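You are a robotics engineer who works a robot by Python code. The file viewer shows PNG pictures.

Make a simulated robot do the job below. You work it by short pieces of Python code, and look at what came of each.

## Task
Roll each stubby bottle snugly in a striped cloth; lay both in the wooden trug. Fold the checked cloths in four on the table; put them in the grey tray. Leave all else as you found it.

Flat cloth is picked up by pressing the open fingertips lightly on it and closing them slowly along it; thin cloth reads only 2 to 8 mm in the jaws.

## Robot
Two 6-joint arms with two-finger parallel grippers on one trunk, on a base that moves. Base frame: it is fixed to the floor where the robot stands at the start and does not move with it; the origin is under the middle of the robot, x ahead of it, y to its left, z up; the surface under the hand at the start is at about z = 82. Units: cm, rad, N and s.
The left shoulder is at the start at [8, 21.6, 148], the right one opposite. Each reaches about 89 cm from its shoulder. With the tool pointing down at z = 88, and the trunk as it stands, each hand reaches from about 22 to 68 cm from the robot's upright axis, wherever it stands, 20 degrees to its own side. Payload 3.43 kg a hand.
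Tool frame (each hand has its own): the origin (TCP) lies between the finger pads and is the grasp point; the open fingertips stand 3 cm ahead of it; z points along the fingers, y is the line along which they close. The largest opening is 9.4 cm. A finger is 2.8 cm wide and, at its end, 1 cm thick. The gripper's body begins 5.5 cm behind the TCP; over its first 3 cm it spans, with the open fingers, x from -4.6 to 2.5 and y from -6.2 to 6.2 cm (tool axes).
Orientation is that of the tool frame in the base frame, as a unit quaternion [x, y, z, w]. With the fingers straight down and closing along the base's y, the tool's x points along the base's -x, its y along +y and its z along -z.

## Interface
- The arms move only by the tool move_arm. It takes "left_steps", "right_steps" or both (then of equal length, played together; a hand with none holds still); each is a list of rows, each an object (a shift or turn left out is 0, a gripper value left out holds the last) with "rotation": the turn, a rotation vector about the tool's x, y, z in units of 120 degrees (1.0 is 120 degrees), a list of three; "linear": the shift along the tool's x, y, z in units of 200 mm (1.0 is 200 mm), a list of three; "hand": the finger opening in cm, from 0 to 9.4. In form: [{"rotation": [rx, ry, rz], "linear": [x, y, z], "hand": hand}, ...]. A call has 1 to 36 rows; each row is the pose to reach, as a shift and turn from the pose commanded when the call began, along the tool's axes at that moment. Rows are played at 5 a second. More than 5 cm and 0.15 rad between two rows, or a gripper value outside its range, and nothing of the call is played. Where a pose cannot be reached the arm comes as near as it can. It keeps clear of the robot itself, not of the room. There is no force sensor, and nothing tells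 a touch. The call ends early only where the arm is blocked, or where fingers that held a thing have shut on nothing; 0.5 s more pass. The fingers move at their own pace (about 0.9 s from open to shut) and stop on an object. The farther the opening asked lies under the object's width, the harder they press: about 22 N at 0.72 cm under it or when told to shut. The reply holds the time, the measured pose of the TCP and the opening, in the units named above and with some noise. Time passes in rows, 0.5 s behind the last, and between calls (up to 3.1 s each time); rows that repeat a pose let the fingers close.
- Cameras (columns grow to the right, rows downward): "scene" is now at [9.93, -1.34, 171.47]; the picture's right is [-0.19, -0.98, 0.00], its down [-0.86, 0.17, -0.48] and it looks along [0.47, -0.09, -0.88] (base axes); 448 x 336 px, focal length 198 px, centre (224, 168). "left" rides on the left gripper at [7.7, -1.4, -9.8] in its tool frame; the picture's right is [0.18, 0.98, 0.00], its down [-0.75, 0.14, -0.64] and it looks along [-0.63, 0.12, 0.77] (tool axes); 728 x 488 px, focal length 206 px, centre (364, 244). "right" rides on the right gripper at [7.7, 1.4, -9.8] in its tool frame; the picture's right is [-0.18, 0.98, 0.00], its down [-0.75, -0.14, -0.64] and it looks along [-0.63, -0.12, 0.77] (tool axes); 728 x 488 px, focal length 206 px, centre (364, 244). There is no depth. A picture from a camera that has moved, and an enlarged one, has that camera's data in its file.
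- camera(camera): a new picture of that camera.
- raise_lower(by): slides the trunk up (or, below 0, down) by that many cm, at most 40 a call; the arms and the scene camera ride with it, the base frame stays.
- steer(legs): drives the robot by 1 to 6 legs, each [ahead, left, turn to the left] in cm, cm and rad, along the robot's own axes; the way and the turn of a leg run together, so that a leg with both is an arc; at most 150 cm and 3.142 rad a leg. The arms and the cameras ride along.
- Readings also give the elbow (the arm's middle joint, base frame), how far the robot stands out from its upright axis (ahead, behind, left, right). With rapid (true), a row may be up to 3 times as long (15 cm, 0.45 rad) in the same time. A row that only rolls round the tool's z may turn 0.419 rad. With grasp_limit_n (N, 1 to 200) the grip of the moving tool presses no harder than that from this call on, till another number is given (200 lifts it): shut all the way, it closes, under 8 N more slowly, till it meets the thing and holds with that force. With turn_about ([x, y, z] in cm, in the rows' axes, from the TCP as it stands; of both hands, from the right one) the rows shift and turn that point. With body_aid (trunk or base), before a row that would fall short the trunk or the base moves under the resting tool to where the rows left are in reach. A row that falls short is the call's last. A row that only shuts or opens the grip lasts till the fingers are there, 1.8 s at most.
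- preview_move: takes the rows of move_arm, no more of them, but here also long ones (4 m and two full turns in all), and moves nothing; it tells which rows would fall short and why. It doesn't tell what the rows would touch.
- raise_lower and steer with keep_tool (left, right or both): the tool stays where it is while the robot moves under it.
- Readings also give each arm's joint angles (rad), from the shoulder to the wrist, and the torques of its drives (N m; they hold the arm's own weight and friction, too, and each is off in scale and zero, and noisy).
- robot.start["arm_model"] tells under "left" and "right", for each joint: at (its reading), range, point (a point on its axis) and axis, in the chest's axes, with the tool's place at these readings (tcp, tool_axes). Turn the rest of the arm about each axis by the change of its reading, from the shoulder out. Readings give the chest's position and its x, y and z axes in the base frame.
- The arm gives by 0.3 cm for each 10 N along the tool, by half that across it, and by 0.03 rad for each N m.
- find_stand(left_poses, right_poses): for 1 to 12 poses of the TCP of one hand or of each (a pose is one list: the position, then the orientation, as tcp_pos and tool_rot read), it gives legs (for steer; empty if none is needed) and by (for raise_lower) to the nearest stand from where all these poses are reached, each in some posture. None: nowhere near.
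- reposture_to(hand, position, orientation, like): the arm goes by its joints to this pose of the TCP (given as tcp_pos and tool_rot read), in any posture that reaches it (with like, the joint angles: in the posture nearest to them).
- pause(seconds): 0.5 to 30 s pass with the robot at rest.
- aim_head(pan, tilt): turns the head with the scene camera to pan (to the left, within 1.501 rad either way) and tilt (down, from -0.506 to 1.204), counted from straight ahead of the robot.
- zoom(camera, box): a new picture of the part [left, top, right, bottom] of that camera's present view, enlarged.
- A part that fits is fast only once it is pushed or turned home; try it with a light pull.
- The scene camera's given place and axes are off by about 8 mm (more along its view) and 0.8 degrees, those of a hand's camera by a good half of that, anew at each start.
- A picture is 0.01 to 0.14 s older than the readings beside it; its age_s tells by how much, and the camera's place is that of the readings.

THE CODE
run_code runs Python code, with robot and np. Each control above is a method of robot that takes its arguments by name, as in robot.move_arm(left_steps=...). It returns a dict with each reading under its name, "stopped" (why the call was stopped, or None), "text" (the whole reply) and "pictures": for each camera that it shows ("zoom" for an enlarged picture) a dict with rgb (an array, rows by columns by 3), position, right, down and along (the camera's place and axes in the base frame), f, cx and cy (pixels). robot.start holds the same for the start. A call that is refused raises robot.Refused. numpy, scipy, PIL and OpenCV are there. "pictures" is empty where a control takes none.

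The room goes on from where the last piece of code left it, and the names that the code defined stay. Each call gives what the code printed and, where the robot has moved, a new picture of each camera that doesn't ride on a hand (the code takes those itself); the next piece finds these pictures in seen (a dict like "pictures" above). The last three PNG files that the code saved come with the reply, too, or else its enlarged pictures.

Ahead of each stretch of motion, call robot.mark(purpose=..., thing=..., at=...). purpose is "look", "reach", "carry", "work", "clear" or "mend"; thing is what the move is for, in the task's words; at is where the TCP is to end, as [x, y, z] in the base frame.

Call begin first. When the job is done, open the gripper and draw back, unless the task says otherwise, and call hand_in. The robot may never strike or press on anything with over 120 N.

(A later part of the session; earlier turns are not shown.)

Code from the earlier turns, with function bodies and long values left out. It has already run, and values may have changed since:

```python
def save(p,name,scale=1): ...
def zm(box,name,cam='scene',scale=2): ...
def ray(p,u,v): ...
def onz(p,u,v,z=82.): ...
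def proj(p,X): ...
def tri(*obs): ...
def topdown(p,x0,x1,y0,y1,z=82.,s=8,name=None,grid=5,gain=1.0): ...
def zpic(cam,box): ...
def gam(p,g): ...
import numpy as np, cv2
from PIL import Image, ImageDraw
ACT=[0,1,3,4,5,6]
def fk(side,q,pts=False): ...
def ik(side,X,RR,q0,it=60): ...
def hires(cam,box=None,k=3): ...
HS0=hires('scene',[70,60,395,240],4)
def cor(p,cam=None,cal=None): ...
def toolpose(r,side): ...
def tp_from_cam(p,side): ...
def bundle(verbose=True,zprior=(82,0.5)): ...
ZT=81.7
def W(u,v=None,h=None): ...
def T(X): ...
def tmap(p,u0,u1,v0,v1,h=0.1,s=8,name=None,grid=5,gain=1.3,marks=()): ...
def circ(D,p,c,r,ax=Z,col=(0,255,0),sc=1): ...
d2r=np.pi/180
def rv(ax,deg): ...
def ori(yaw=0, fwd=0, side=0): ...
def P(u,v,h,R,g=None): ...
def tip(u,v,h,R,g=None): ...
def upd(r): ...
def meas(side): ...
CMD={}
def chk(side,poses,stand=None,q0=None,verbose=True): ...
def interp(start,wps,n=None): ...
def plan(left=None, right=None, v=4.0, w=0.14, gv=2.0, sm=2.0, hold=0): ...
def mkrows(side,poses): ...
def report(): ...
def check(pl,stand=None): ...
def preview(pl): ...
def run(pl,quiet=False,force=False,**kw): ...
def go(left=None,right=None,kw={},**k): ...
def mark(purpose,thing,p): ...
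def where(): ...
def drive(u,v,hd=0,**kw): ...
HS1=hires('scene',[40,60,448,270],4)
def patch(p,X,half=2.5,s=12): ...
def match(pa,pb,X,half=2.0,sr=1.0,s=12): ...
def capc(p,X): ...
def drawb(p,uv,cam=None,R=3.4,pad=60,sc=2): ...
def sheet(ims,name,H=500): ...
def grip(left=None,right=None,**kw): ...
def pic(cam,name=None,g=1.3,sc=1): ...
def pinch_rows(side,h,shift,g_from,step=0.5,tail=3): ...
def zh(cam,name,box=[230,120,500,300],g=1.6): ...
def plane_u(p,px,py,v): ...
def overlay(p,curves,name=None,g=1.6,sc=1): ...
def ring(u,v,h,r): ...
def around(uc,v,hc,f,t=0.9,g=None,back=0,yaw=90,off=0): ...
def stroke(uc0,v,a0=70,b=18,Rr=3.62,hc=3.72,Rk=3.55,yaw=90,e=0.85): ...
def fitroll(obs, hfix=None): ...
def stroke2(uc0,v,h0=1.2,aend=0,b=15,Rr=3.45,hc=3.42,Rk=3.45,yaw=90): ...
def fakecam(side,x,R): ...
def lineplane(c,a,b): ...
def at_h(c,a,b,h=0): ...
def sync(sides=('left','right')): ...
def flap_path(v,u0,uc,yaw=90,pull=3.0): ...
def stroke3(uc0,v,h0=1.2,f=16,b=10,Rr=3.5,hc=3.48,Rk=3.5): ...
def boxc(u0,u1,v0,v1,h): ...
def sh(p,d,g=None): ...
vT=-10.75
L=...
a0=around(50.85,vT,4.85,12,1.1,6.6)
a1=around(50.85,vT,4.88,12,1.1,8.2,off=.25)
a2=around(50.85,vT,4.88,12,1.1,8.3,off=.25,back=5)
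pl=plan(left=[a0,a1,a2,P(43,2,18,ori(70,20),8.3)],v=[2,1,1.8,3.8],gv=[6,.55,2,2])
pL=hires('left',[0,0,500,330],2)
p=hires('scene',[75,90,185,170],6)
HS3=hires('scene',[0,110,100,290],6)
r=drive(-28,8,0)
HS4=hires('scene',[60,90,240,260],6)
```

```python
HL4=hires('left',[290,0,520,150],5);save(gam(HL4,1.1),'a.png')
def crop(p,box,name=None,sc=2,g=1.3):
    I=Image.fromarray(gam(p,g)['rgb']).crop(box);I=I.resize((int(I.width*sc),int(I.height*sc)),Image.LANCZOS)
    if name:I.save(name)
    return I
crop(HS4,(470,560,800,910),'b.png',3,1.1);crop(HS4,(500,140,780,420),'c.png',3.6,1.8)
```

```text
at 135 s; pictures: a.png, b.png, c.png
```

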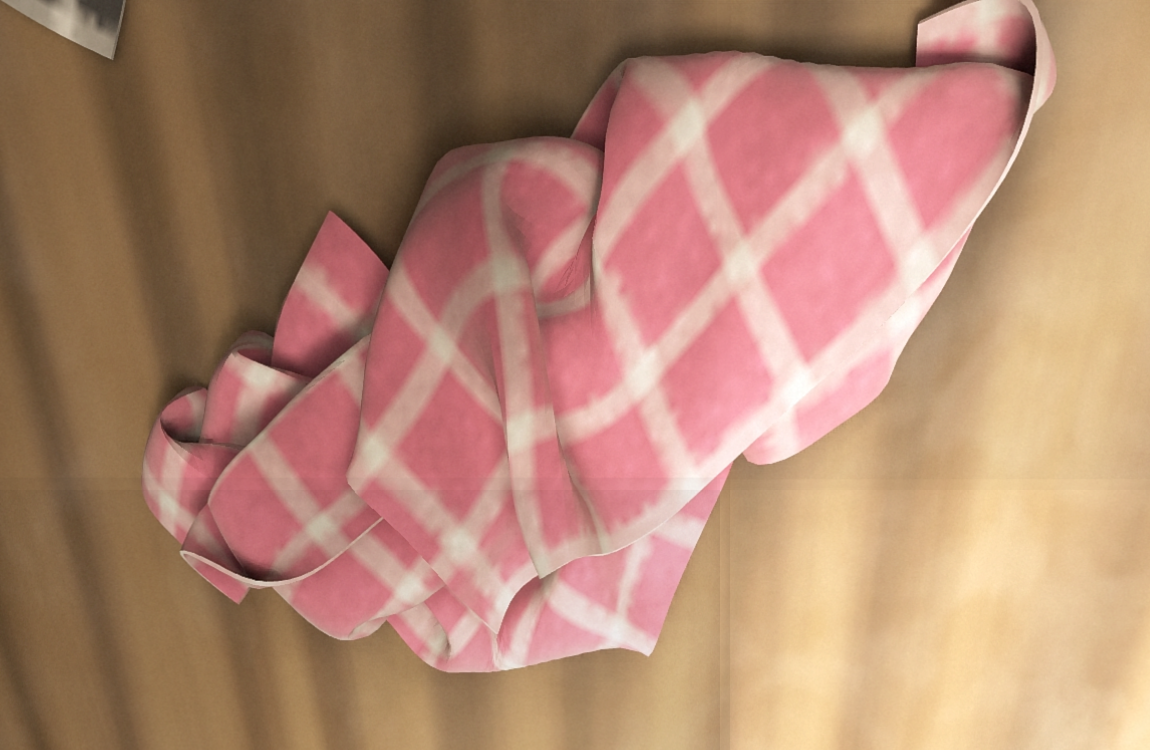

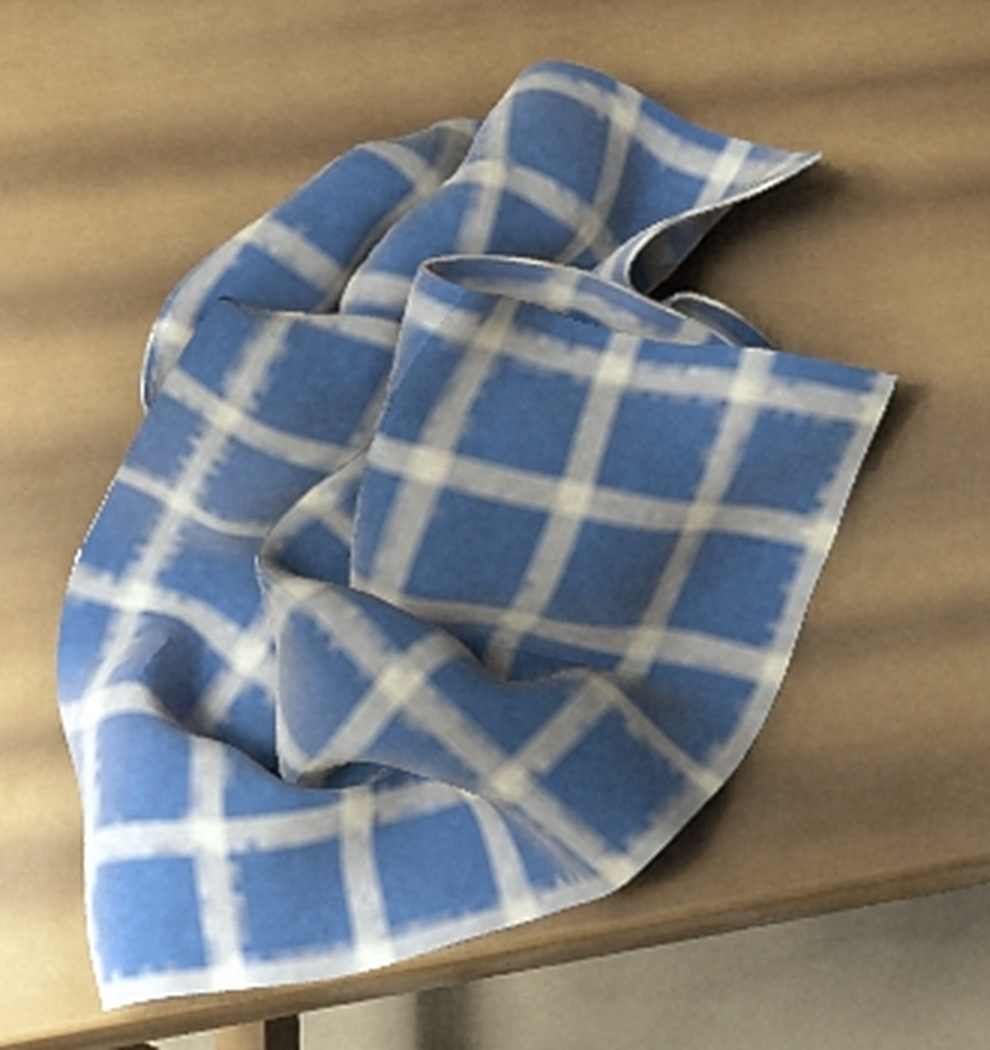

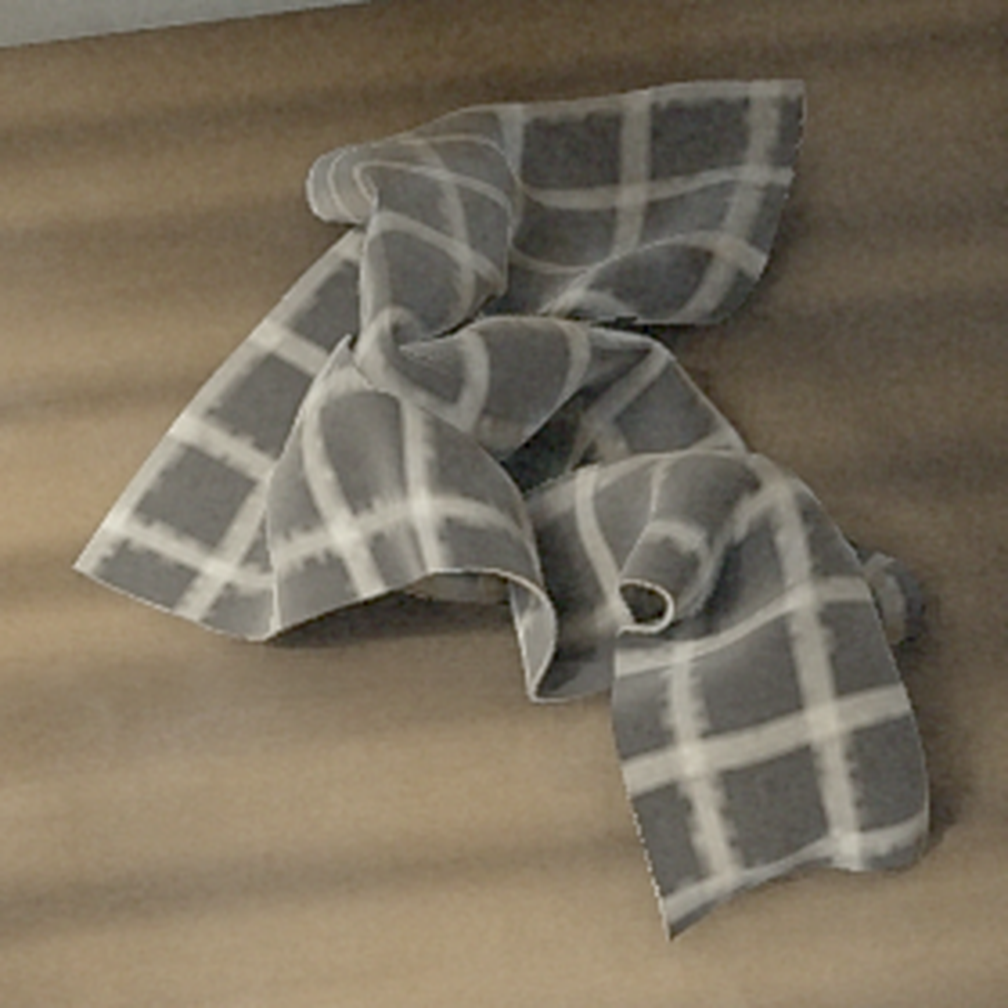

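```python
def epi(pa,uv,pb,hs=(-0.2,7),half=9,verbose=False):
    # find the height of a feature by matching a horizontal patch along the ray
    ca=cor(pa);best=[]
    for h in np.arange(hs[0],hs[1],.1):
        X=onz(ca,uv[0],uv[1],ZT+h);a,o1=patch(pa,X,half/10,14);b,o2=patch(pb,X,half/10+.15,14)
        best.append((cv2.matchTemplate(b,a,cv2.TM_CCOEFF_NORMED).max() if o1 and o2 else -1,h))
    s,h=max(best);return T(onz(ca,uv[0],uv[1],ZT+h)),s
hem=[(105,1005),(228,988),(378,962),(518,915),(622,885),(722,790),(780,672),(830,538),(878,410),(895,377)]
Q=[]
for a,b in hem:
    uv=(470+a/3,560+b/3);r_=[epi(HS4,uv,pb) for pb in(HS0,HS1,HS3)];print([(x,round(float(s),2)) for x,s in r_])
    Q.append(max(r_,key=lambda t:t[1])[0])
Q=np.array(Q);print(np.linalg.norm(np.diff(Q,axis=0),axis=1),np.linalg.norm(np.diff(Q,axis=0),axis=1).sum())
for a,b in((92,850),(755,352),(625,335)): print(epi(HS4,(470+a/3,560+b/3),HS1),epi(HS4,(470+a/3,560+b/3),HS0))
for stand in((-28,8,146),(-28,8,150)):
  for hh,uu,f in((33,15,35),(33,20,30),(36,20,40),(36,15,45),(8,40,35),(16,28,10)):
    a=chk('left',[tip(uu,20,hh,ori(45,f))],stand,q0=[0,.2,0,1.7,0,-1.7,.8],verbose=False)[0];print(stand[2],hh,uu,f,a[0][ACT],round(a[1],2))
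```

```text
[(array([ 0.45, 34.52,  0.3 ]), 0.94), (array([ 0.34, 34.35,  0.8 ]), 0.99), (array([-0.96, 32.32,  6.9 ]), -1.0)]
[(array([ 0.14, 31.5 ,  1.1 ]), 0.94), (array([ 0.36, 31.8 ,  0.1 ]), 0.95), (array([-1.09, 29.76,  6.9 ]), -1.0)]
[(array([ 0.36, 28.44, -0.1 ]), 0.99), (array([ 0.38, 28.47, -0.2 ]), 0.89), (array([-1.13, 26.61,  6.9 ]), -1.0)]
[(array([ 0.55, 24.91,  1.2 ]), 0.98), (array([ 0.79, 25.15,  0.1 ]), 0.98), (array([ 0.5 , 24.86,  1.4 ]), 0.68)]
[(array([ 0.81, 22.53,  1.1 ]), 0.97), (array([ 0.5 , 22.26,  2.5 ]), 0.96), (array([ 0.57, 22.32,  2.2 ]), 0.57)]
[(array([ 2.65, 20.16,  0.7 ]), 0.98), (array([ 2.68, 20.18,  0.6 ]), 0.97), (array([ 1.16, 19.12,  6.9 ]), -0.06)]
[(array([ 5.42, 18.72, -0.2 ]), 0.99), (array([ 5.12, 18.56,  0.9 ]), 0.99), (array([ 5.42, 18.72, -0.2 ]), 0.54)]
[(array([ 8.18, 17.1 ,  0.8 ]), 0.99), (array([ 8.42, 17.21,  0.  ]), 0.98), (array([ 8.49, 17.24, -0.2 ]), 0.58)]
[(array([11.38, 15.72,  0.2 ]), 0.97), (array([11.05, 15.6 ,  1.2 ]), 0.99), (array([11.42, 15.73,  0.1 ]), 0.54)]
[(array([12.2 , 15.23,  0.1 ]), 0.98), (array([12.02, 15.17,  0.6 ]), 0.99), (array([12.16, 15.21,  0.2 ]), 0.43)]
[2.64 3.37 3.77 2.39 3.03 2.95 3.39 3.26 1.22] 26.02194251885867
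(array([ 3.79, 34.52,  1.2 ]), np.float32(0.9857426)) (array([ 3.74, 34.46,  1.4 ]), np.float32(0.98893464))
(array([12.53, 18.24,  2.7 ]), np.float32(0.9075266)) (array([12.86, 18.37,  1.8 ]), np.float32(0.982813))
(array([13.23, 21.18,  3.5 ]), np.float32(0.9687282)) (array([13.38, 21.25,  3.1 ]), np.float32(0.9441003))
146 33 15 35 [-0.42 -0.03  2.57 -0.25 -1.97  1.03] 0.33
146 33 20 30 [-0.33  0.15  2.4  -0.18 -2.01  0.99] 1.05
146 36 20 40 [-0.37  0.1   2.51 -0.25 -1.93  0.98] 0.0
146 36 15 45 [-0.48 -0.1   2.57 -0.34 -1.83  1.05] 3.91
146 8 40 35 [-0.2   0.35  1.2  -0.14 -0.96  1.03] 0.0
146 16 28 10 [-0.21  0.3   1.66 -0.04 -1.78  0.99] 0.0
150 33 15 35 [-0.42 -0.13  2.51 -0.24 -1.8   1.08] 0.0
150 33 20 30 [-0.33  0.06  2.35 -0.17 -1.9   1.01] 0.0
150 36 20 40 [-0.37 -0.01  2.45 -0.24 -1.77  1.02] 0.0
150 36 15 45 [-0.48 -0.21  2.57 -0.33 -1.65  1.11] 1.02
150 8 40 35 [-0.2   0.38  1.03 -0.16 -0.82  1.06] 0.0
150 16 28 10 [-0.21  0.27  1.56 -0.04 -1.66  0.99] 0.0
at 135 s; pictures: none, as the robot has not moved
```

```python
def dirv(az): return np.array([np.cos(az*d2r),np.sin(az*d2r),0])
def corner_pose(c,az,yaw,h,g0=3.2,s0=1.0):
    q=np.array([c[0],c[1],0])+(s0+g0/2)*dirv(az);return tip(q[0],q[1],h,ori(yaw),g0)
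HC={'left':.25,'right':.2}
pB=corner_pose((0.4,34.5),-45,45,HC['left']);pA_=corner_pose((12.0,15.2),114,24,HC['right'])
L=[P(12,38,17,ori(52,6),5),sh(pB,[.8,.5,6],3.6),sh(pB,[0,0,1.5]),pB]
Rr_=[P(14,6,17,ori(42,6),5),sh(pA_,[.3,-1,6],3.6),sh(pA_,[0,0,1.5]),pA_]
pl=plan(L,Rr_,v=[4.5,4,2.2,.7]);preview(pl)
mark('reach','two corners of the blue checked cloth',pB[0])
run(pl)
zh('left','a.png',[200,90,530,310],1.2);zh('right','b.png',[200,90,530,310],1.2)
```

```text
every row is in reach
left 17 rows; max err 0.00 min margin 0.08 min elbow h 28 max dq 0.10 q end [ 0.14 -0.34  1.86  0.   -1.52  0.63]
right 17 rows; max err 0.01 min margin 0.03 min elbow h 28 max dq 0.21 q end [-0.78  0.26  1.21 -0.   -1.48  0.37]
clock 138.8
left tcp [ 2.06 32.81  3.52] d [-0.17  0.15  0.27] drot [ 0.1 -0.2 -0.2] grip 3.26 tq [-2.91, 0.28, -0.82, 4.83, 0.28, -0.01, 0.08]
right tcp [10.81 17.75  3.55] d [-0.13  0.17  0.35] drot [ 0.1 -0.1  0.2] grip 3.2 tq [0.2, 10.33, 1.99, 3.4, 0.07, -0.16, -0.12]
at 139 s; pictures: scene, a.png, b.png
```

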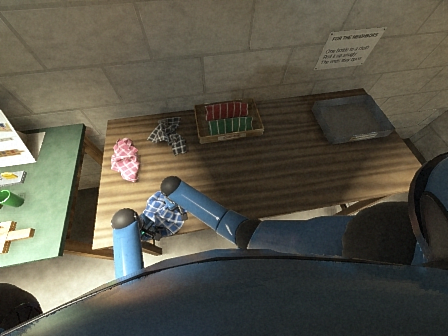

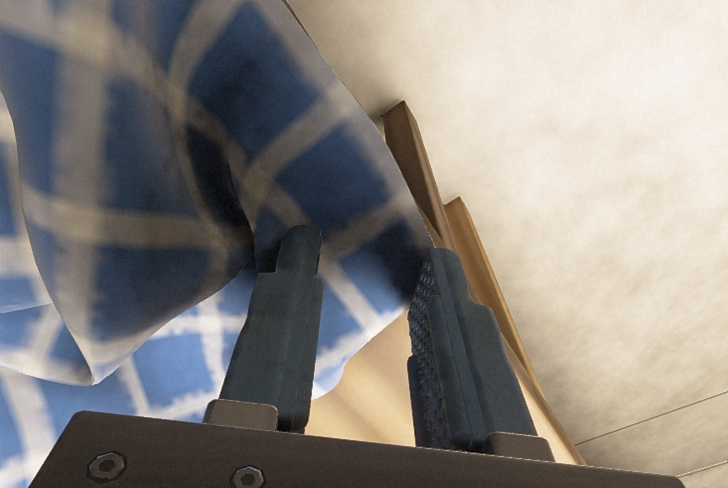

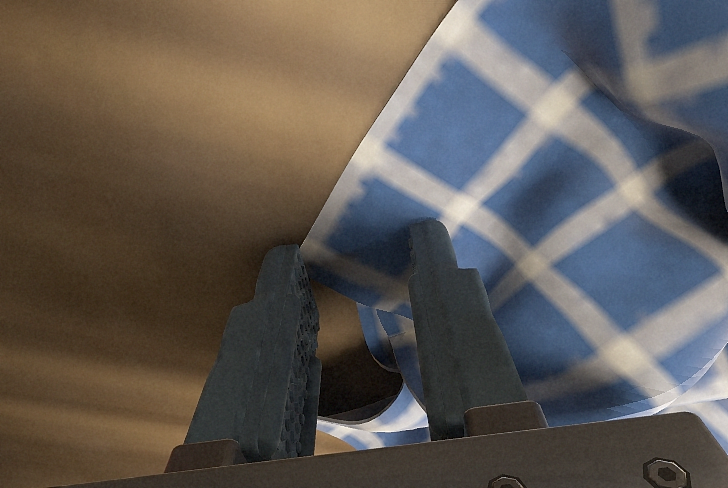

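```python
pR=hires('right',[300,150,440,290],6);save(gam(pR,1.6),'a.png')
p=hires('scene',[150,175,210,235],6);save(gam(p,1.3),'b.png',3)
```

```text
at 139 s; pictures: a.png, b.png
```

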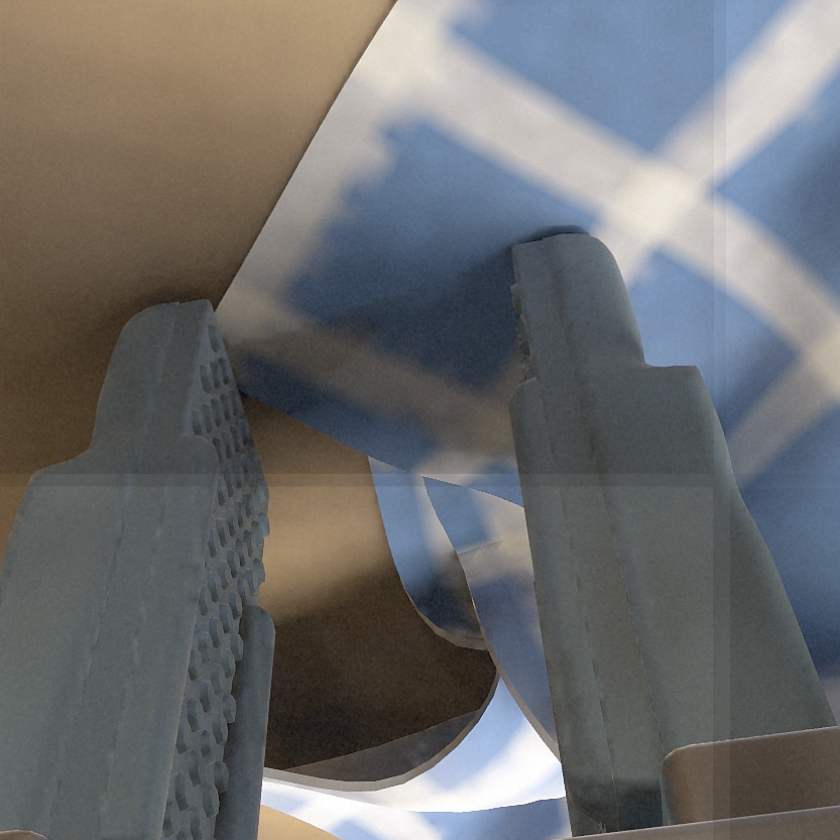

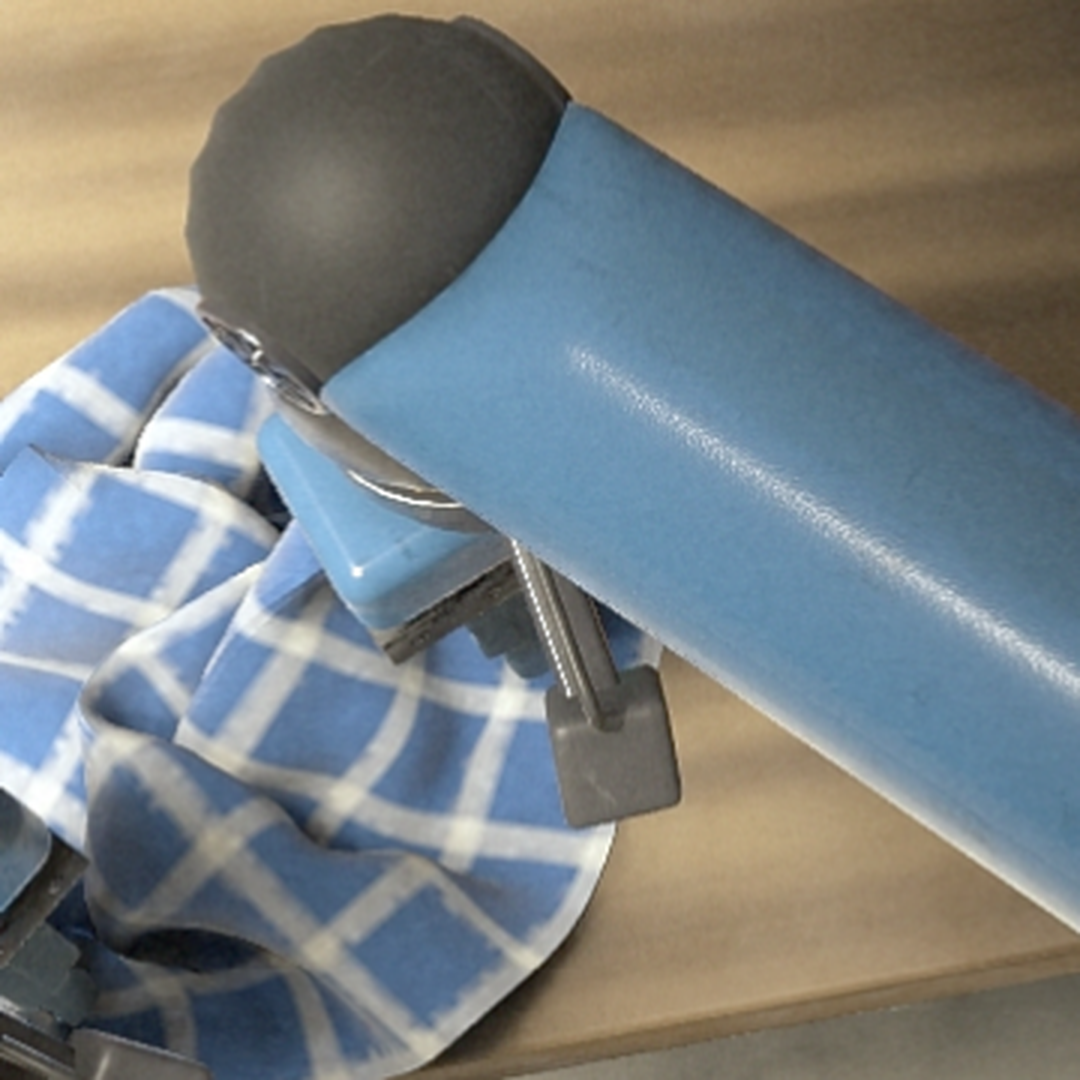

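```python
mark('work','corners of the blue checked cloth',CMD['right'][0]-2.5*dirv(114))
Lr=pinch_rows('left',3.33,0.8*dirv(-45),3.2,.54,tail=2)
X,R,g=CMD['right'];n=len(Lr)
Rr_=[(np.array([*(X-2.6*dirv(112)*min(1,(i+1)/(n-1)))[:2],3.3]),R,g) for i in range(n)]
run({'left':Lr,'right':Rr_},grasp_limit_n=10)
pR=hires('right',[280,130,460,300],5);save(gam(pR,1.6),'a.png');zh('left','b.png',[200,90,530,310],1.2)
```

```text
left 8 rows; max err 0.00 min margin 0.48 min elbow h 29 max dq 0.01 q end [ 0.11 -0.32  1.85  0.   -1.53  0.67]
right 8 rows; max err 0.01 min margin 0.52 min elbow h 30 max dq 0.01 q end [-0.72  0.23  1.25  0.   -1.49  0.31]
clock 141.0
left tcp [ 2.63 32.2   3.55] d [-0.17  0.1   0.22] drot [ 0.2 -0.2  0. ] grip 0.24 tq [-2.05, 1.53, -0.41, 5.4, 0.16, 0.12, 0.01]
right tcp [11.81 15.45  3.56] d [-0.11  0.29  0.26] drot [0.3 0.1 0.2] grip 3.26 tq [0.71, 10.0, 1.9, 4.3, -0.81, -0.37, -0.03]
at 141 s; pictures: scene, a.png, b.png
```

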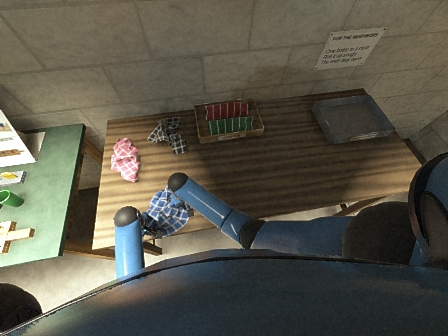

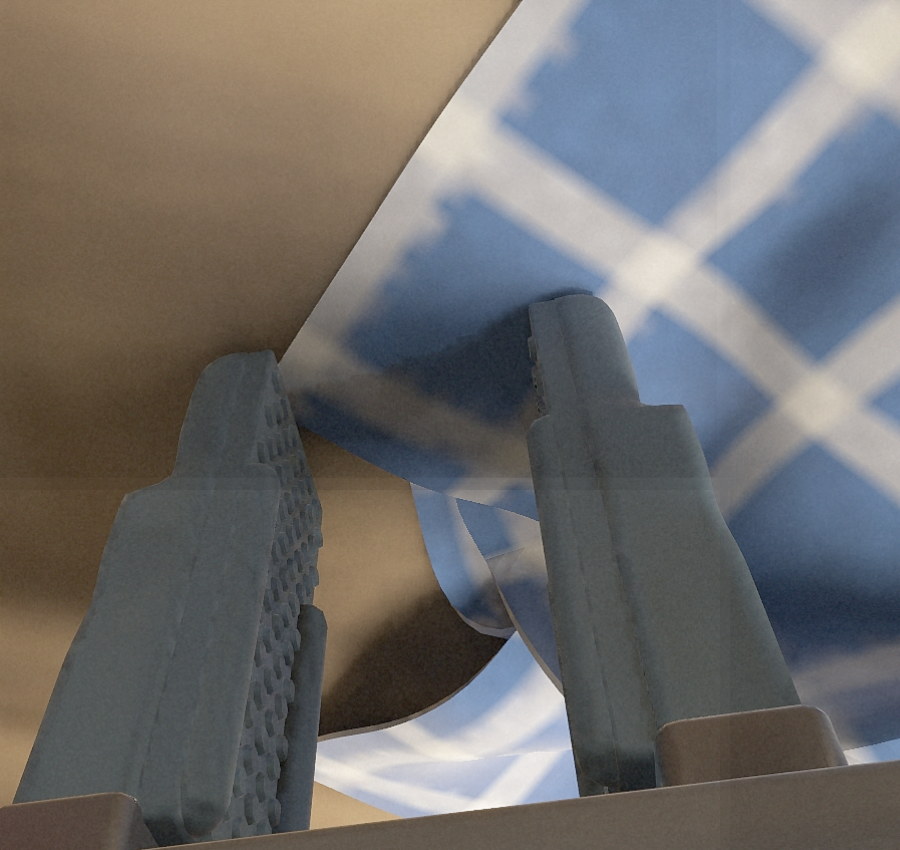

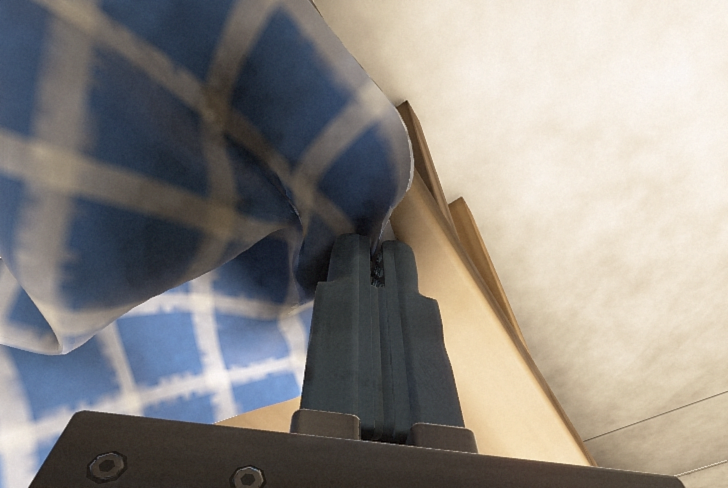

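```python
d=dirv(114);xr,Rr0,_=CMD['right'];xm=meas('right')[0]
cA=np.array([xm[0],xm[1],0])-(1.63+.5)*d   # the corner now
Rt=rv(np.cross(d,[0,0,1]),15)@ori(24)
print('tool z lean along d',Rt[:,2]@d)
def edgepose(q,h,R,g):
    # pose whose outer finger's outer tip edge is at q
    dd=R[:,1]*np.sign(R[:,1]@d);return (np.array([q[0],q[1],h])+(g/2+.8)*dd-3*R[:,2],R,g)
q0=cA+1.2*d;q1=q0+4.6*dirv(-100)
Rr_=[(xr+[0,0,1.3],Rr0,3.0),edgepose(q0,1.3,Rt,2.7),edgepose(q0,.3,Rt,2.7),edgepose(q0,.3,Rt,2.7),edgepose(q1,.3,Rt,2.7)]
xl,Rl,_=CMD['left']
L=[None,None,None,(xl+[.1,-.2,.8],Rl,0),(xl+[.5,-2.8,1.2],Rl,0)]
mark('mend','corner of the blue checked cloth',Rr_[-1][0])
go(L,Rr_,v=[1.5,1.5,.7,.8,1.2])
pR=hires('right',[280,130,460,300],5);save(gam(pR,1.6),'a.png')
```

```text
tool z lean along d 0.2588190451025208
left 12 rows; max err 0.01 min margin 0.44 min elbow h 29 max dq 0.03 q end [-0.01 -0.32  1.88  0.   -1.57  0.79]
right 12 rows; max err 0.00 min margin 0.49 min elbow h 29 max dq 0.10 q end [-0.54  0.1   1.42  0.26 -1.49  0.11]
clock 143.7
left tcp [ 3.14 29.45  4.48] d [-0.17  0.15 -0.05] drot [-0.3 -0.1  0. ] grip 0.24 tq [-2.05, 2.73, -0.51, 7.25, 0.06, -0.07, 0.01]
right tcp [10.81 11.51  3.92] d [-0.05  0.25  0.17] drot [ 0.1 -0.3  0.2] grip 2.72 tq [0.35, 8.66, 1.97, 5.15, -0.25, -0.29, -0.06]
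at 144 s; pictures: scene, a.png
```

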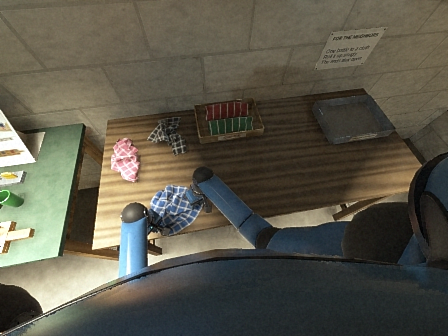

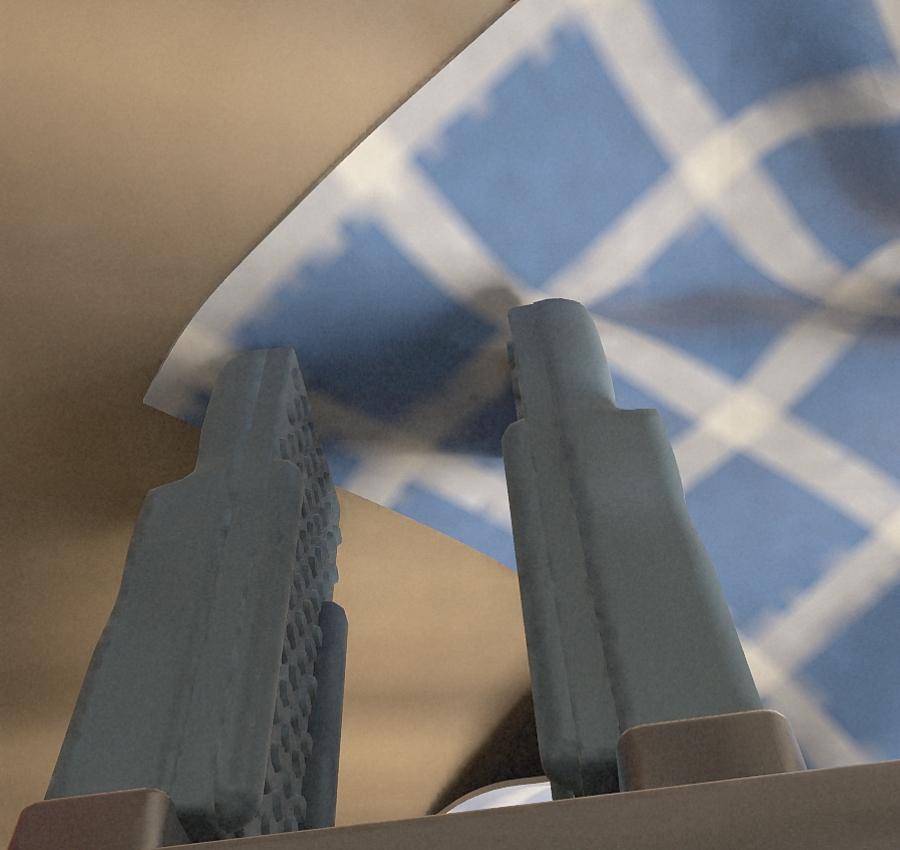

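```python
pu=edgepose(q1,.25,ori(24),2.7)
pl=plan(right=[pu],w=.1,sm=1.0)
CMD0=dict(CMD);CMD['right']=pu;pr=pinch_rows('right',3.28,-0.5*d,2.7,.54,tail=2);CMD.update(CMD0)
mark('work','corner of the blue checked cloth',pu[0])
run({'right':pl['right']+pr},grasp_limit_n=10)
pR=hires('right',[280,130,460,300],5);save(gam(pR,1.6),'a.png')
```

```text
right 11 rows; max err 0.00 min margin 0.48 min elbow h 29 max dq 0.09 q end [-0.68  0.13  1.39  0.   -1.52  0.27]
clock 152.1
left tcp [ 3.14 29.49  4.48] d [-0.16  0.19 -0.05] drot [-0.3 -0.1  0.1] grip 0.24 tq [-2.11, 2.19, -0.34, 7.52, -0.01, -0.08, 0.05]
right tcp [10.59 11.83  3.43] d [-0.13  0.25  0.15] drot [-0.1 -0.1  0.1] grip 0.0 tq [0.57, 8.79, 1.93, 5.26, -0.4, -0.31, -0.07]
at 152 s; pictures: scene, a.png
```

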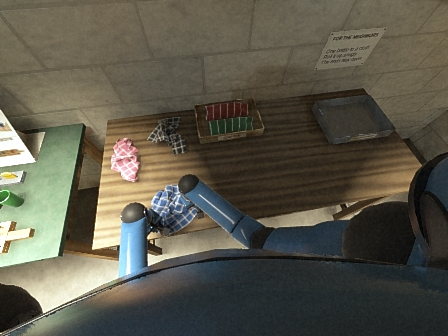

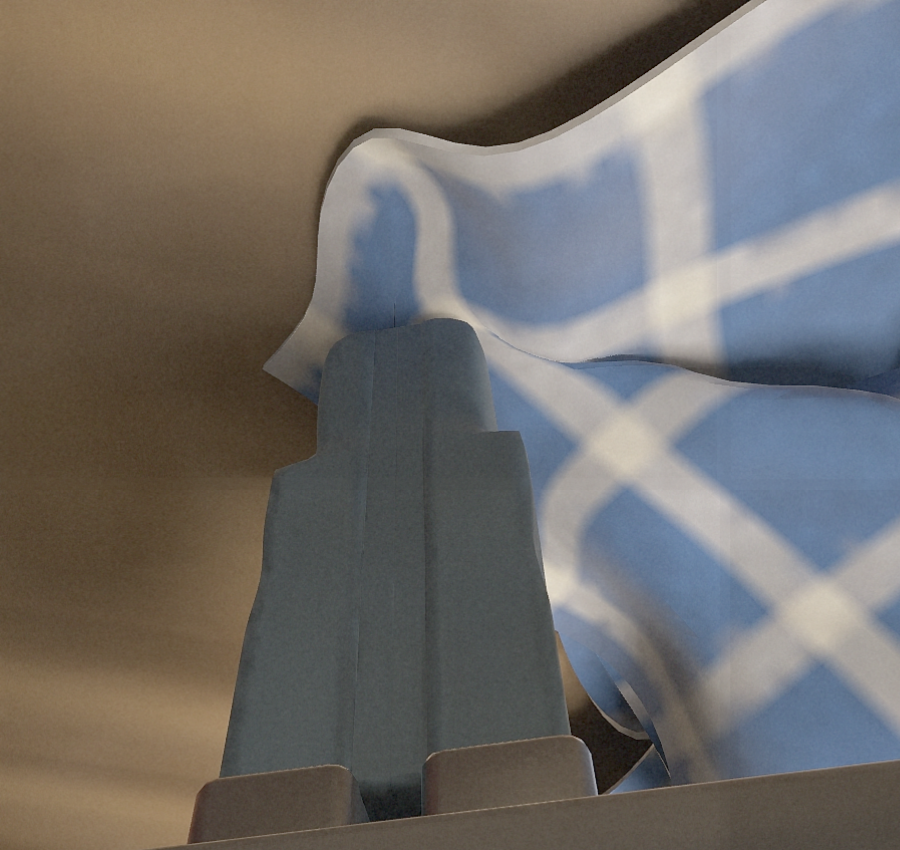

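```python
go(right=[sh(CMD['right'],[0,0,2.2])],v=1.2)
pR=hires('right',[260,110,480,300],4);save(gam(pR,1.6),'a.png')
```

```text
right 4 rows; max err 0.00 min margin 0.41 min elbow h 29 max dq 0.03 q end [-0.68  0.12  1.47  0.   -1.6   0.27]
clock 153.3
left tcp [ 3.19 29.46  4.47] d [-0.11  0.17 -0.06] drot [-0.3 -0.1  0. ] grip 0.24 tq [-2.46, 2.42, -0.26, 7.2, 0.07, -0.1, 0.0]
right tcp [10.61 11.67  5.44] d [-0.11  0.09 -0.04] drot [-0.3 -0.2 -0. ] grip 0.0 tq [-0.16, 12.75, 1.87, 6.88, -0.02, -0.21, -0.05]
at 153 s; pictures: scene, a.png
```

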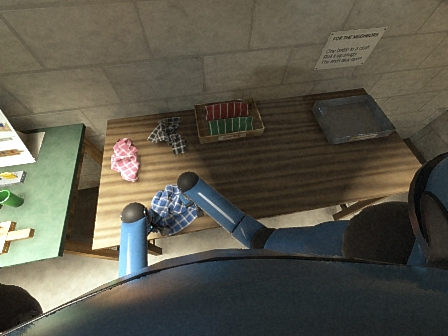

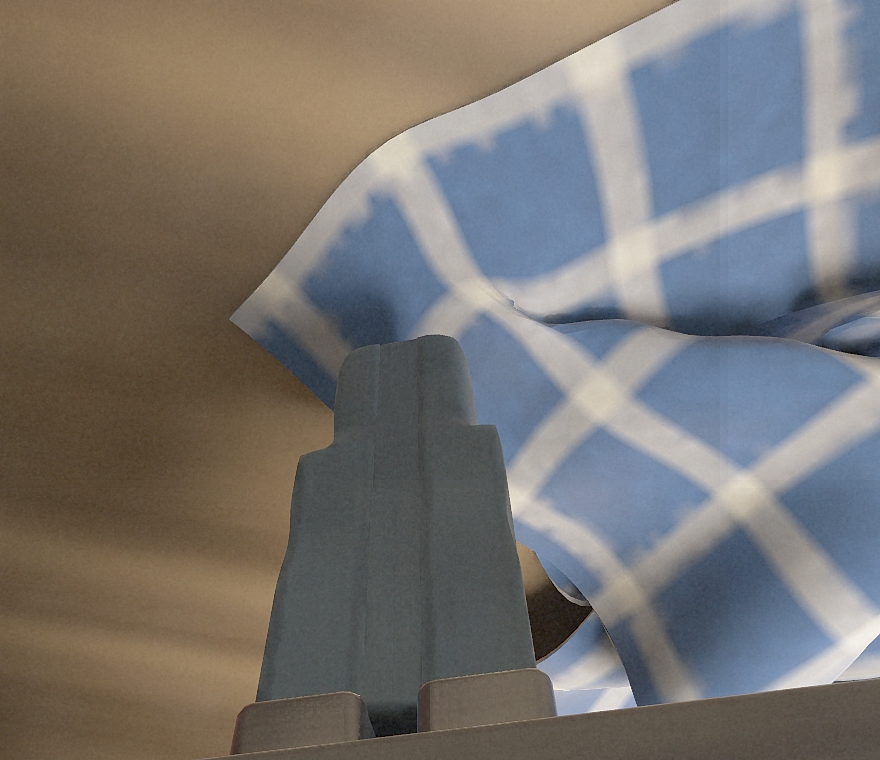

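```python
def tp(p,a,b,h=.2): return T(onz(cor(p),a,b,ZT+h))
c=tp(pR,230,320);e1=tp(pR,345,192);e2=tp(pR,333,410);print(c,e1,e2)
az=lambda v:np.degrees(np.arctan2(v[1],v[0]))
print(az(e1-c),az(e2-c),'crossing',tp(pR,472,293),'lower loop',tp(pR,560,590,.5))
a=az((e1-c)/np.linalg.norm(e1-c)+(e2-c)/np.linalg.norm(e2-c));print(a)
pA_=corner_pose(c,a,a-90,.22,3.8,.9)
pl=plan(right=[sh(pA_,[0,0,1.6]),pA_],v=[1.5,.7],gv=1.5)
mark('mend','corner of the blue checked cloth',pA_[0])
run(pl)
pR=hires('right',[260,110,480,300],4);save(gam(pR,1.6),'a.png')
run({'right':pinch_rows('right',3.25,0.6*dirv(a),3.8,.55,tail=1)},grasp_limit_n=10)
pR=hires('right',[260,110,480,300],4);save(gam(pR,1.6),'b.png')
```

```text
[10.86  8.2   0.2 ] [8.07 9.88 0.2 ] [12.35 10.4   0.2 ]
148.82639948894428 56.03648007031416 crossing [ 9.3  12.46  0.2 ] lower loop [15.8  16.46  0.5 ]
102.43143977962922
right 7 rows; max err 0.01 min margin 0.41 min elbow h 29 max dq 0.07 q end [-0.67  0.11  1.42 -0.   -1.53  0.46]
clock 154.9
left tcp [ 3.14 29.45  4.49] d [-0.17  0.15 -0.04] drot [-0.3 -0.1  0. ] grip 0.24 tq [-1.99, 2.22, -0.37, 7.27, -0.02, -0.1, 0.04]
right tcp [10.16 11.07  3.43] d [-0.1   0.14  0.21] drot [ 0.  -0.1  0. ] grip 3.6 tq [0.23, 10.1, 1.9, 4.94, 0.18, 0.09, -0.1]
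right 8 rows; max err 0.00 min margin 0.48 min elbow h 29 max dq 0.01 q end [-0.69  0.12  1.41  0.   -1.53  0.48]
clock 163.3
left tcp [ 3.16 29.46  4.48] d [-0.15  0.16 -0.05] drot [-0.3 -0.1  0. ] grip 0.24 tq [-1.9, 1.94, -0.71, 6.84, 0.01, -0.09, -0.01]
right tcp [10.1  11.56  3.44] d [-0.03  0.04  0.19] drot [ 0.  -0.3 -0.2] grip 0.0 tq [-0.72, 9.78, 1.84, 4.89, 0.3, -0.19, -0.01]
at 163 s; pictures: scene, a.png, b.png
```

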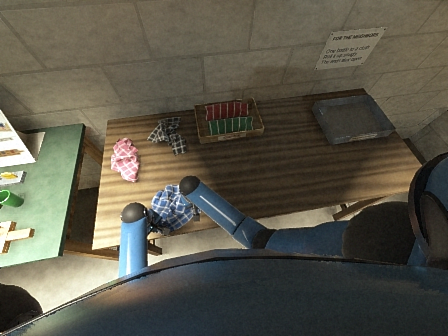

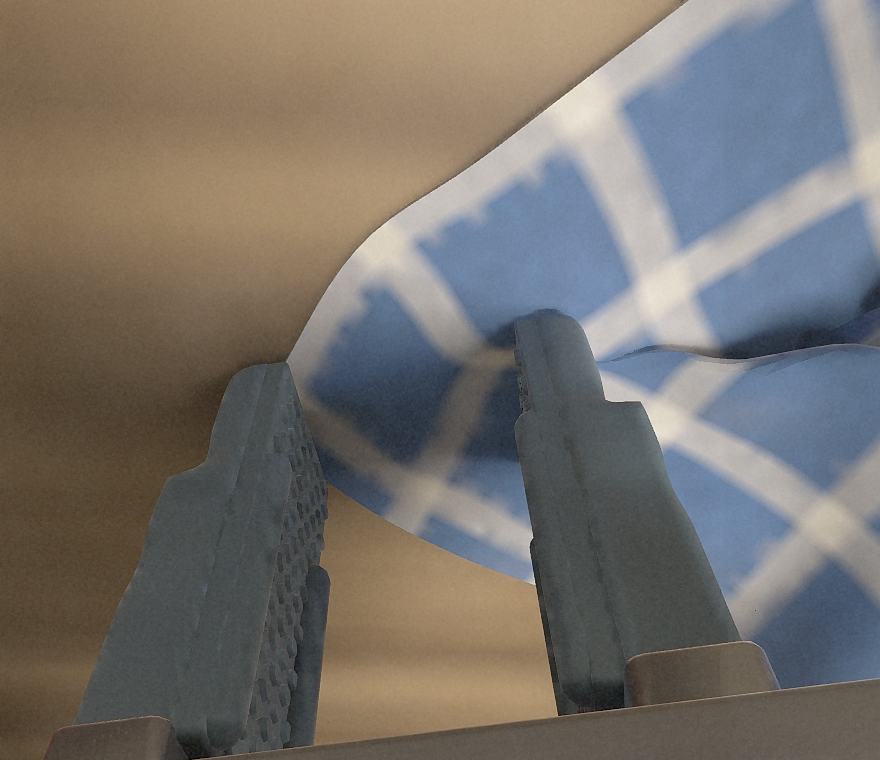

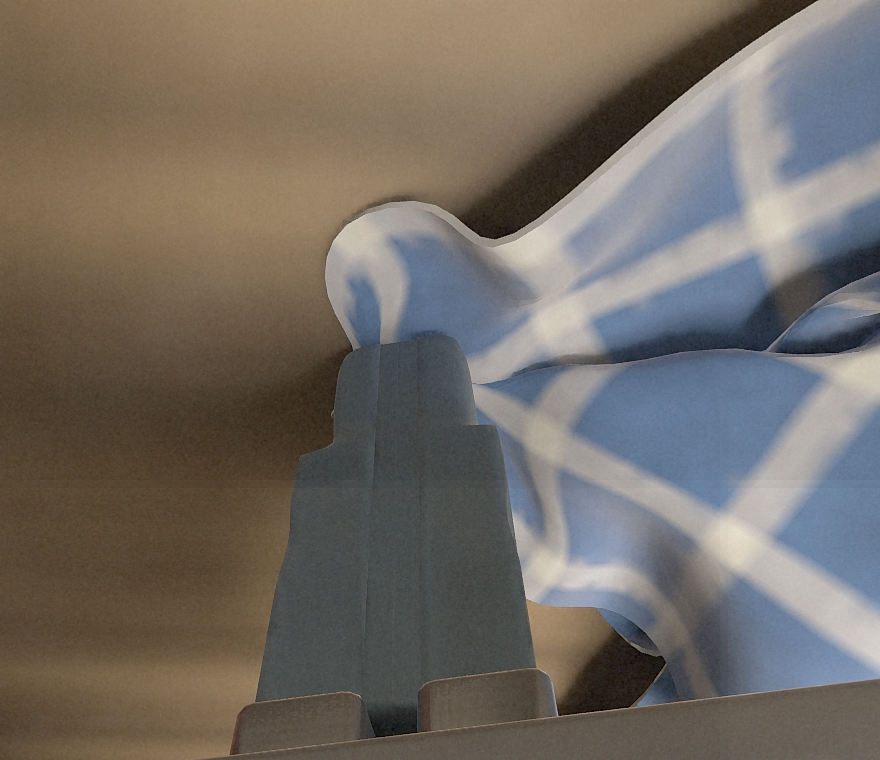

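```python
x,R,_=CMD['right']
go(right=[(x+[0,0,1.2],R,1.6),(x+[1.2,-.6,2.6],ori(-28),3.7)],v=[1.5,1.5])
pR=hires('right',[240,90,500,300],4);save(gam(pR,1.6),'a.png')
```

```text
right 8 rows; max err 0.01 min margin 0.40 min elbow h 29 max dq 0.13 q end [-0.66  0.13  1.48  0.   -1.61  1.15]
clock 165.3
left tcp [ 3.18 29.46  4.47] d [-0.12  0.17 -0.06] drot [-0.3 -0.1  0.2] grip 0.24 tq [-2.37, 2.29, -0.68, 7.38, 0.02, -0.16, 0.01]
right tcp [11.29 11.04  5.78] d [-0.04  0.13 -0.07] drot [ 0.1  0.1 -0.1] grip 3.57 tq [0.13, 12.86, 1.96, 6.75, 0.02, -0.1, -0.02]
at 165 s; pictures: scene, a.png
```

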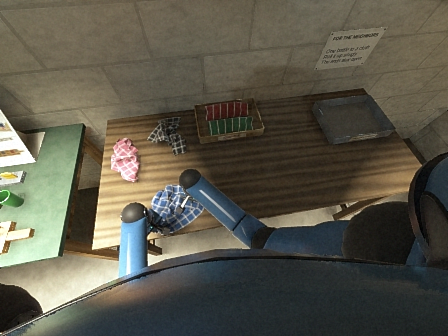

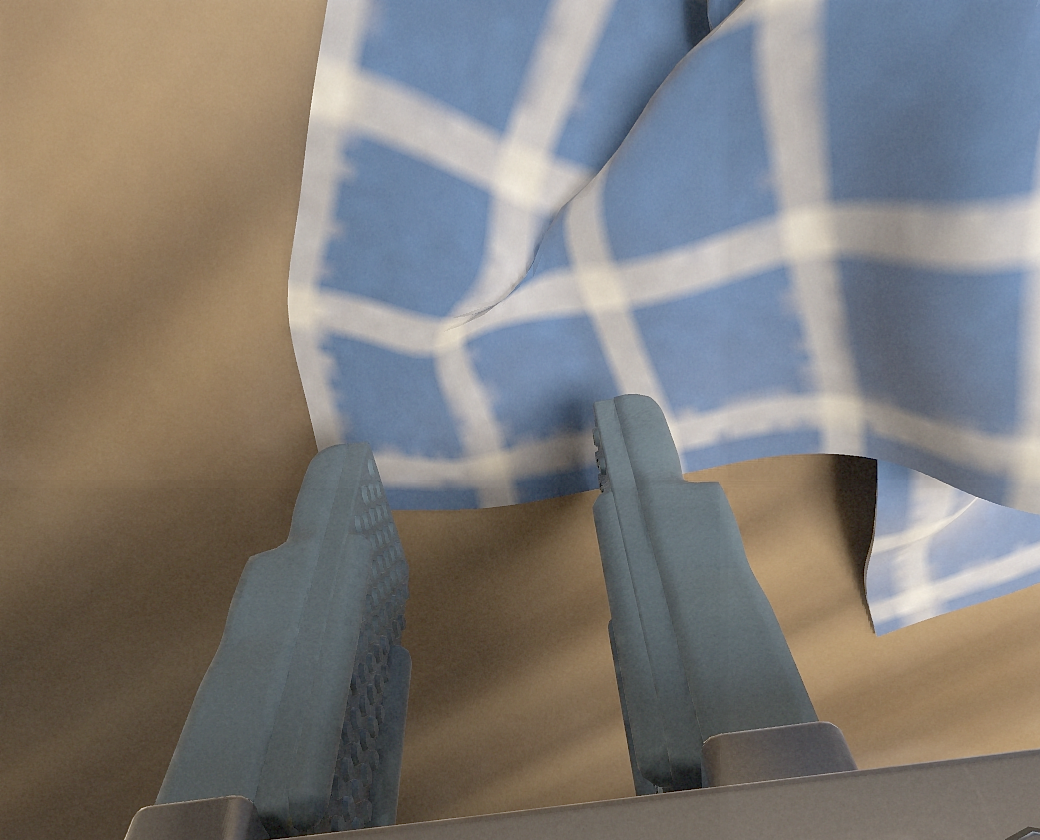

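```python
h1=tp(pR,317,448);h2=tp(pR,290,318);s1=tp(pR,400,511);s2=tp(pR,515,504);print(h1,h2,s1,s2)
ex=(h2-h1)/np.linalg.norm(h2-h1);ey=(s2-s1)/np.linalg.norm(s2-s1);print(az(ex),az(ey))
t_=np.linalg.solve(np.array([ex[:2],-ey[:2]]).T,(s1-h1)[:2]);c=h1+t_[0]*ex;print('corner',c)
a=az(ey)*.5+(az(ex)-90)*.5;g0=3.6
q=c+1.7*dirv(a+90)+(.75+g0/2)*dirv(a)
pA_=tip(q[0],q[1],.2,ori(a-90),g0)
go(right=[sh(pA_,[0,0,1.3]),pA_],v=[1.5,.7])
pR=hires('right',[260,110,480,300],4);save(gam(pR,1.6),'a.png')
run({'right':pinch_rows('right',3.2,1.7*dirv(a),g0,.6,tail=2)},grasp_limit_n=12)
pR=hires('right',[260,110,480,300],4);save(gam(pR,1.6),'b.png')
```

```text
[9.46 7.95 0.2 ] [7.36 9.48 0.2 ] [11.59  8.22  0.2 ] [12.98 10.21  0.2 ]
143.88732781758478 55.07647510780438
corner [10.75  7.01  0.2 ]
right 5 rows; max err 0.01 min margin 0.41 min elbow h 29 max dq 0.06 q end [-0.65  0.11  1.42 -0.   -1.53  1.27]
clock 166.5
left tcp [ 3.12 29.44  4.5 ] d [-0.19  0.15 -0.03] drot [-0.3 -0.1  0. ] grip 0.24 tq [-2.23, 2.33, -0.14, 7.67, -0.03, -0.06, -0.01]
right tcp [10.75 10.16  3.42] d [-0.09  0.09  0.22] drot [ 0.1 -0.   0. ] grip 3.57 tq [0.23, 9.4, 1.97, 4.59, 0.09, -0.05, -0.08]
right 8 rows; max err 0.00 min margin 0.48 min elbow h 29 max dq 0.01 q end [-0.66  0.16  1.35  0.   -1.51  1.29]
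clock 168.6
left tcp [ 3.13 29.44  4.49] d [-0.18  0.15 -0.04] drot [-0.3 -0.1  0. ] grip 0.24 tq [-1.99, 2.49, -0.62, 7.35, 0.09, -0.14, 0.01]
right tcp [11.71 11.55  3.42] d [-0.12  0.09  0.22] drot [ 0.1 -0.1  0. ] grip 0.27 tq [-0.31, 10.61, 1.98, 5.0, 0.31, 0.16, -0.04]
at 169 s; pictures: scene, a.png, b.png
```

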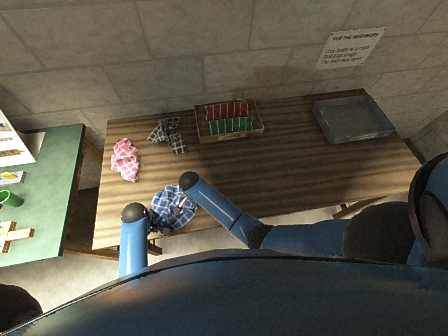

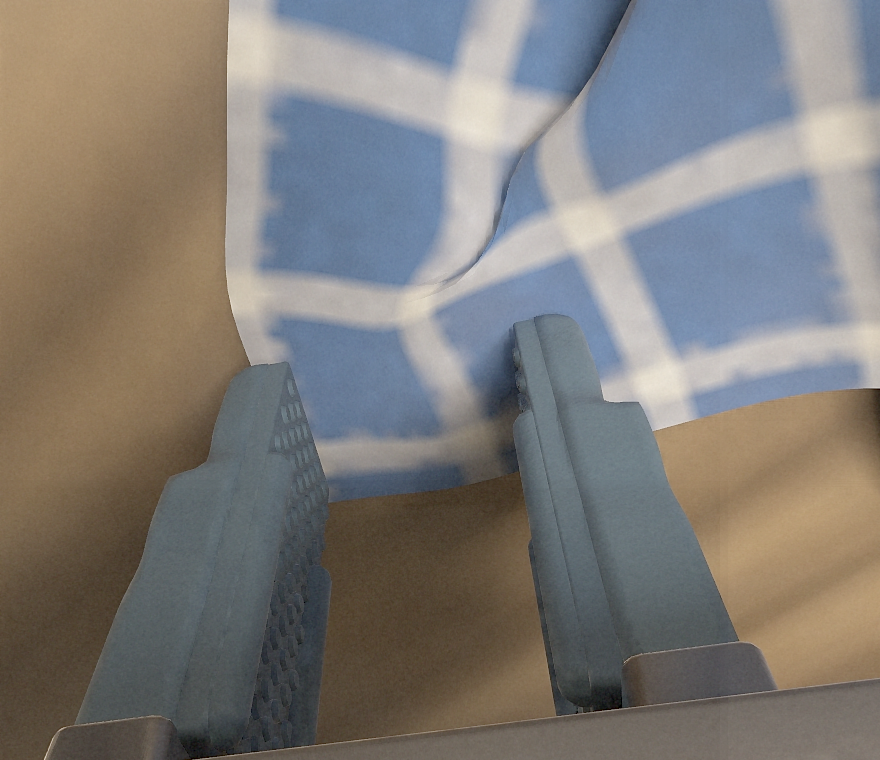

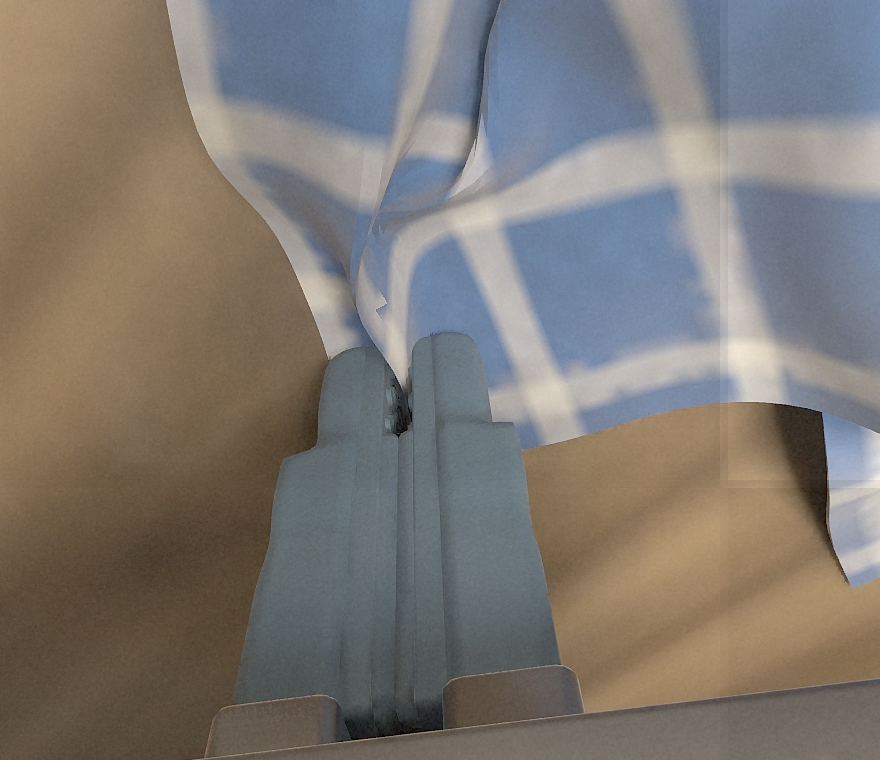

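```python
v0=8
L=[tip(6,27,8,ori(45,4),0),tip(14,v0+12.5,22,ori(45,22),0),tip(17,v0+11,29.5,ori(45,32),0)]
Rr_=[tip(12.5,7.5,8,ori(-50,4),0),tip(16,v0-9,22,ori(-78,22),0),tip(17,v0-11,29.5,ori(-90,32),0)]
mark('carry','blue checked cloth, to spread it',L[-1][0])
go(L,Rr_,v=[2.5,3.5,3])
p=hires('scene',[130,120,280,260],4);save(gam(p,1.3),'a.png',1.8);pic('left','b.png');pic('right','c.png')
```

```text
left 13 rows; max err 0.01 min margin 0.12 min elbow h 28 max dq 0.06 q end [-0.4  -0.01  2.43 -0.21 -1.88  1.05]
right 13 rows; max err 0.01 min margin 0.12 min elbow h 28 max dq 0.12 q end [-0.4  -0.01  2.43 -0.22 -1.89  1.85]
clock 171.8
left tcp [15.29 19.23 32.03] d [-0.12  0.23 -0.01] drot [-0.3 -0.1  0.3] grip 0.24 tq [-1.74, 6.5, -0.04, 5.6, -0.06, 0.57, 0.06]
right tcp [15.29 -2.89 32.03] d [-0.12  0.11 -0.01] drot [-0.   0.2  0.2] grip 0.27 tq [-0.31, 7.31, 2.01, 5.81, -0.26, 0.34, -0.08]
at 173 s; pictures: scene, a.png, b.png, c.png
```

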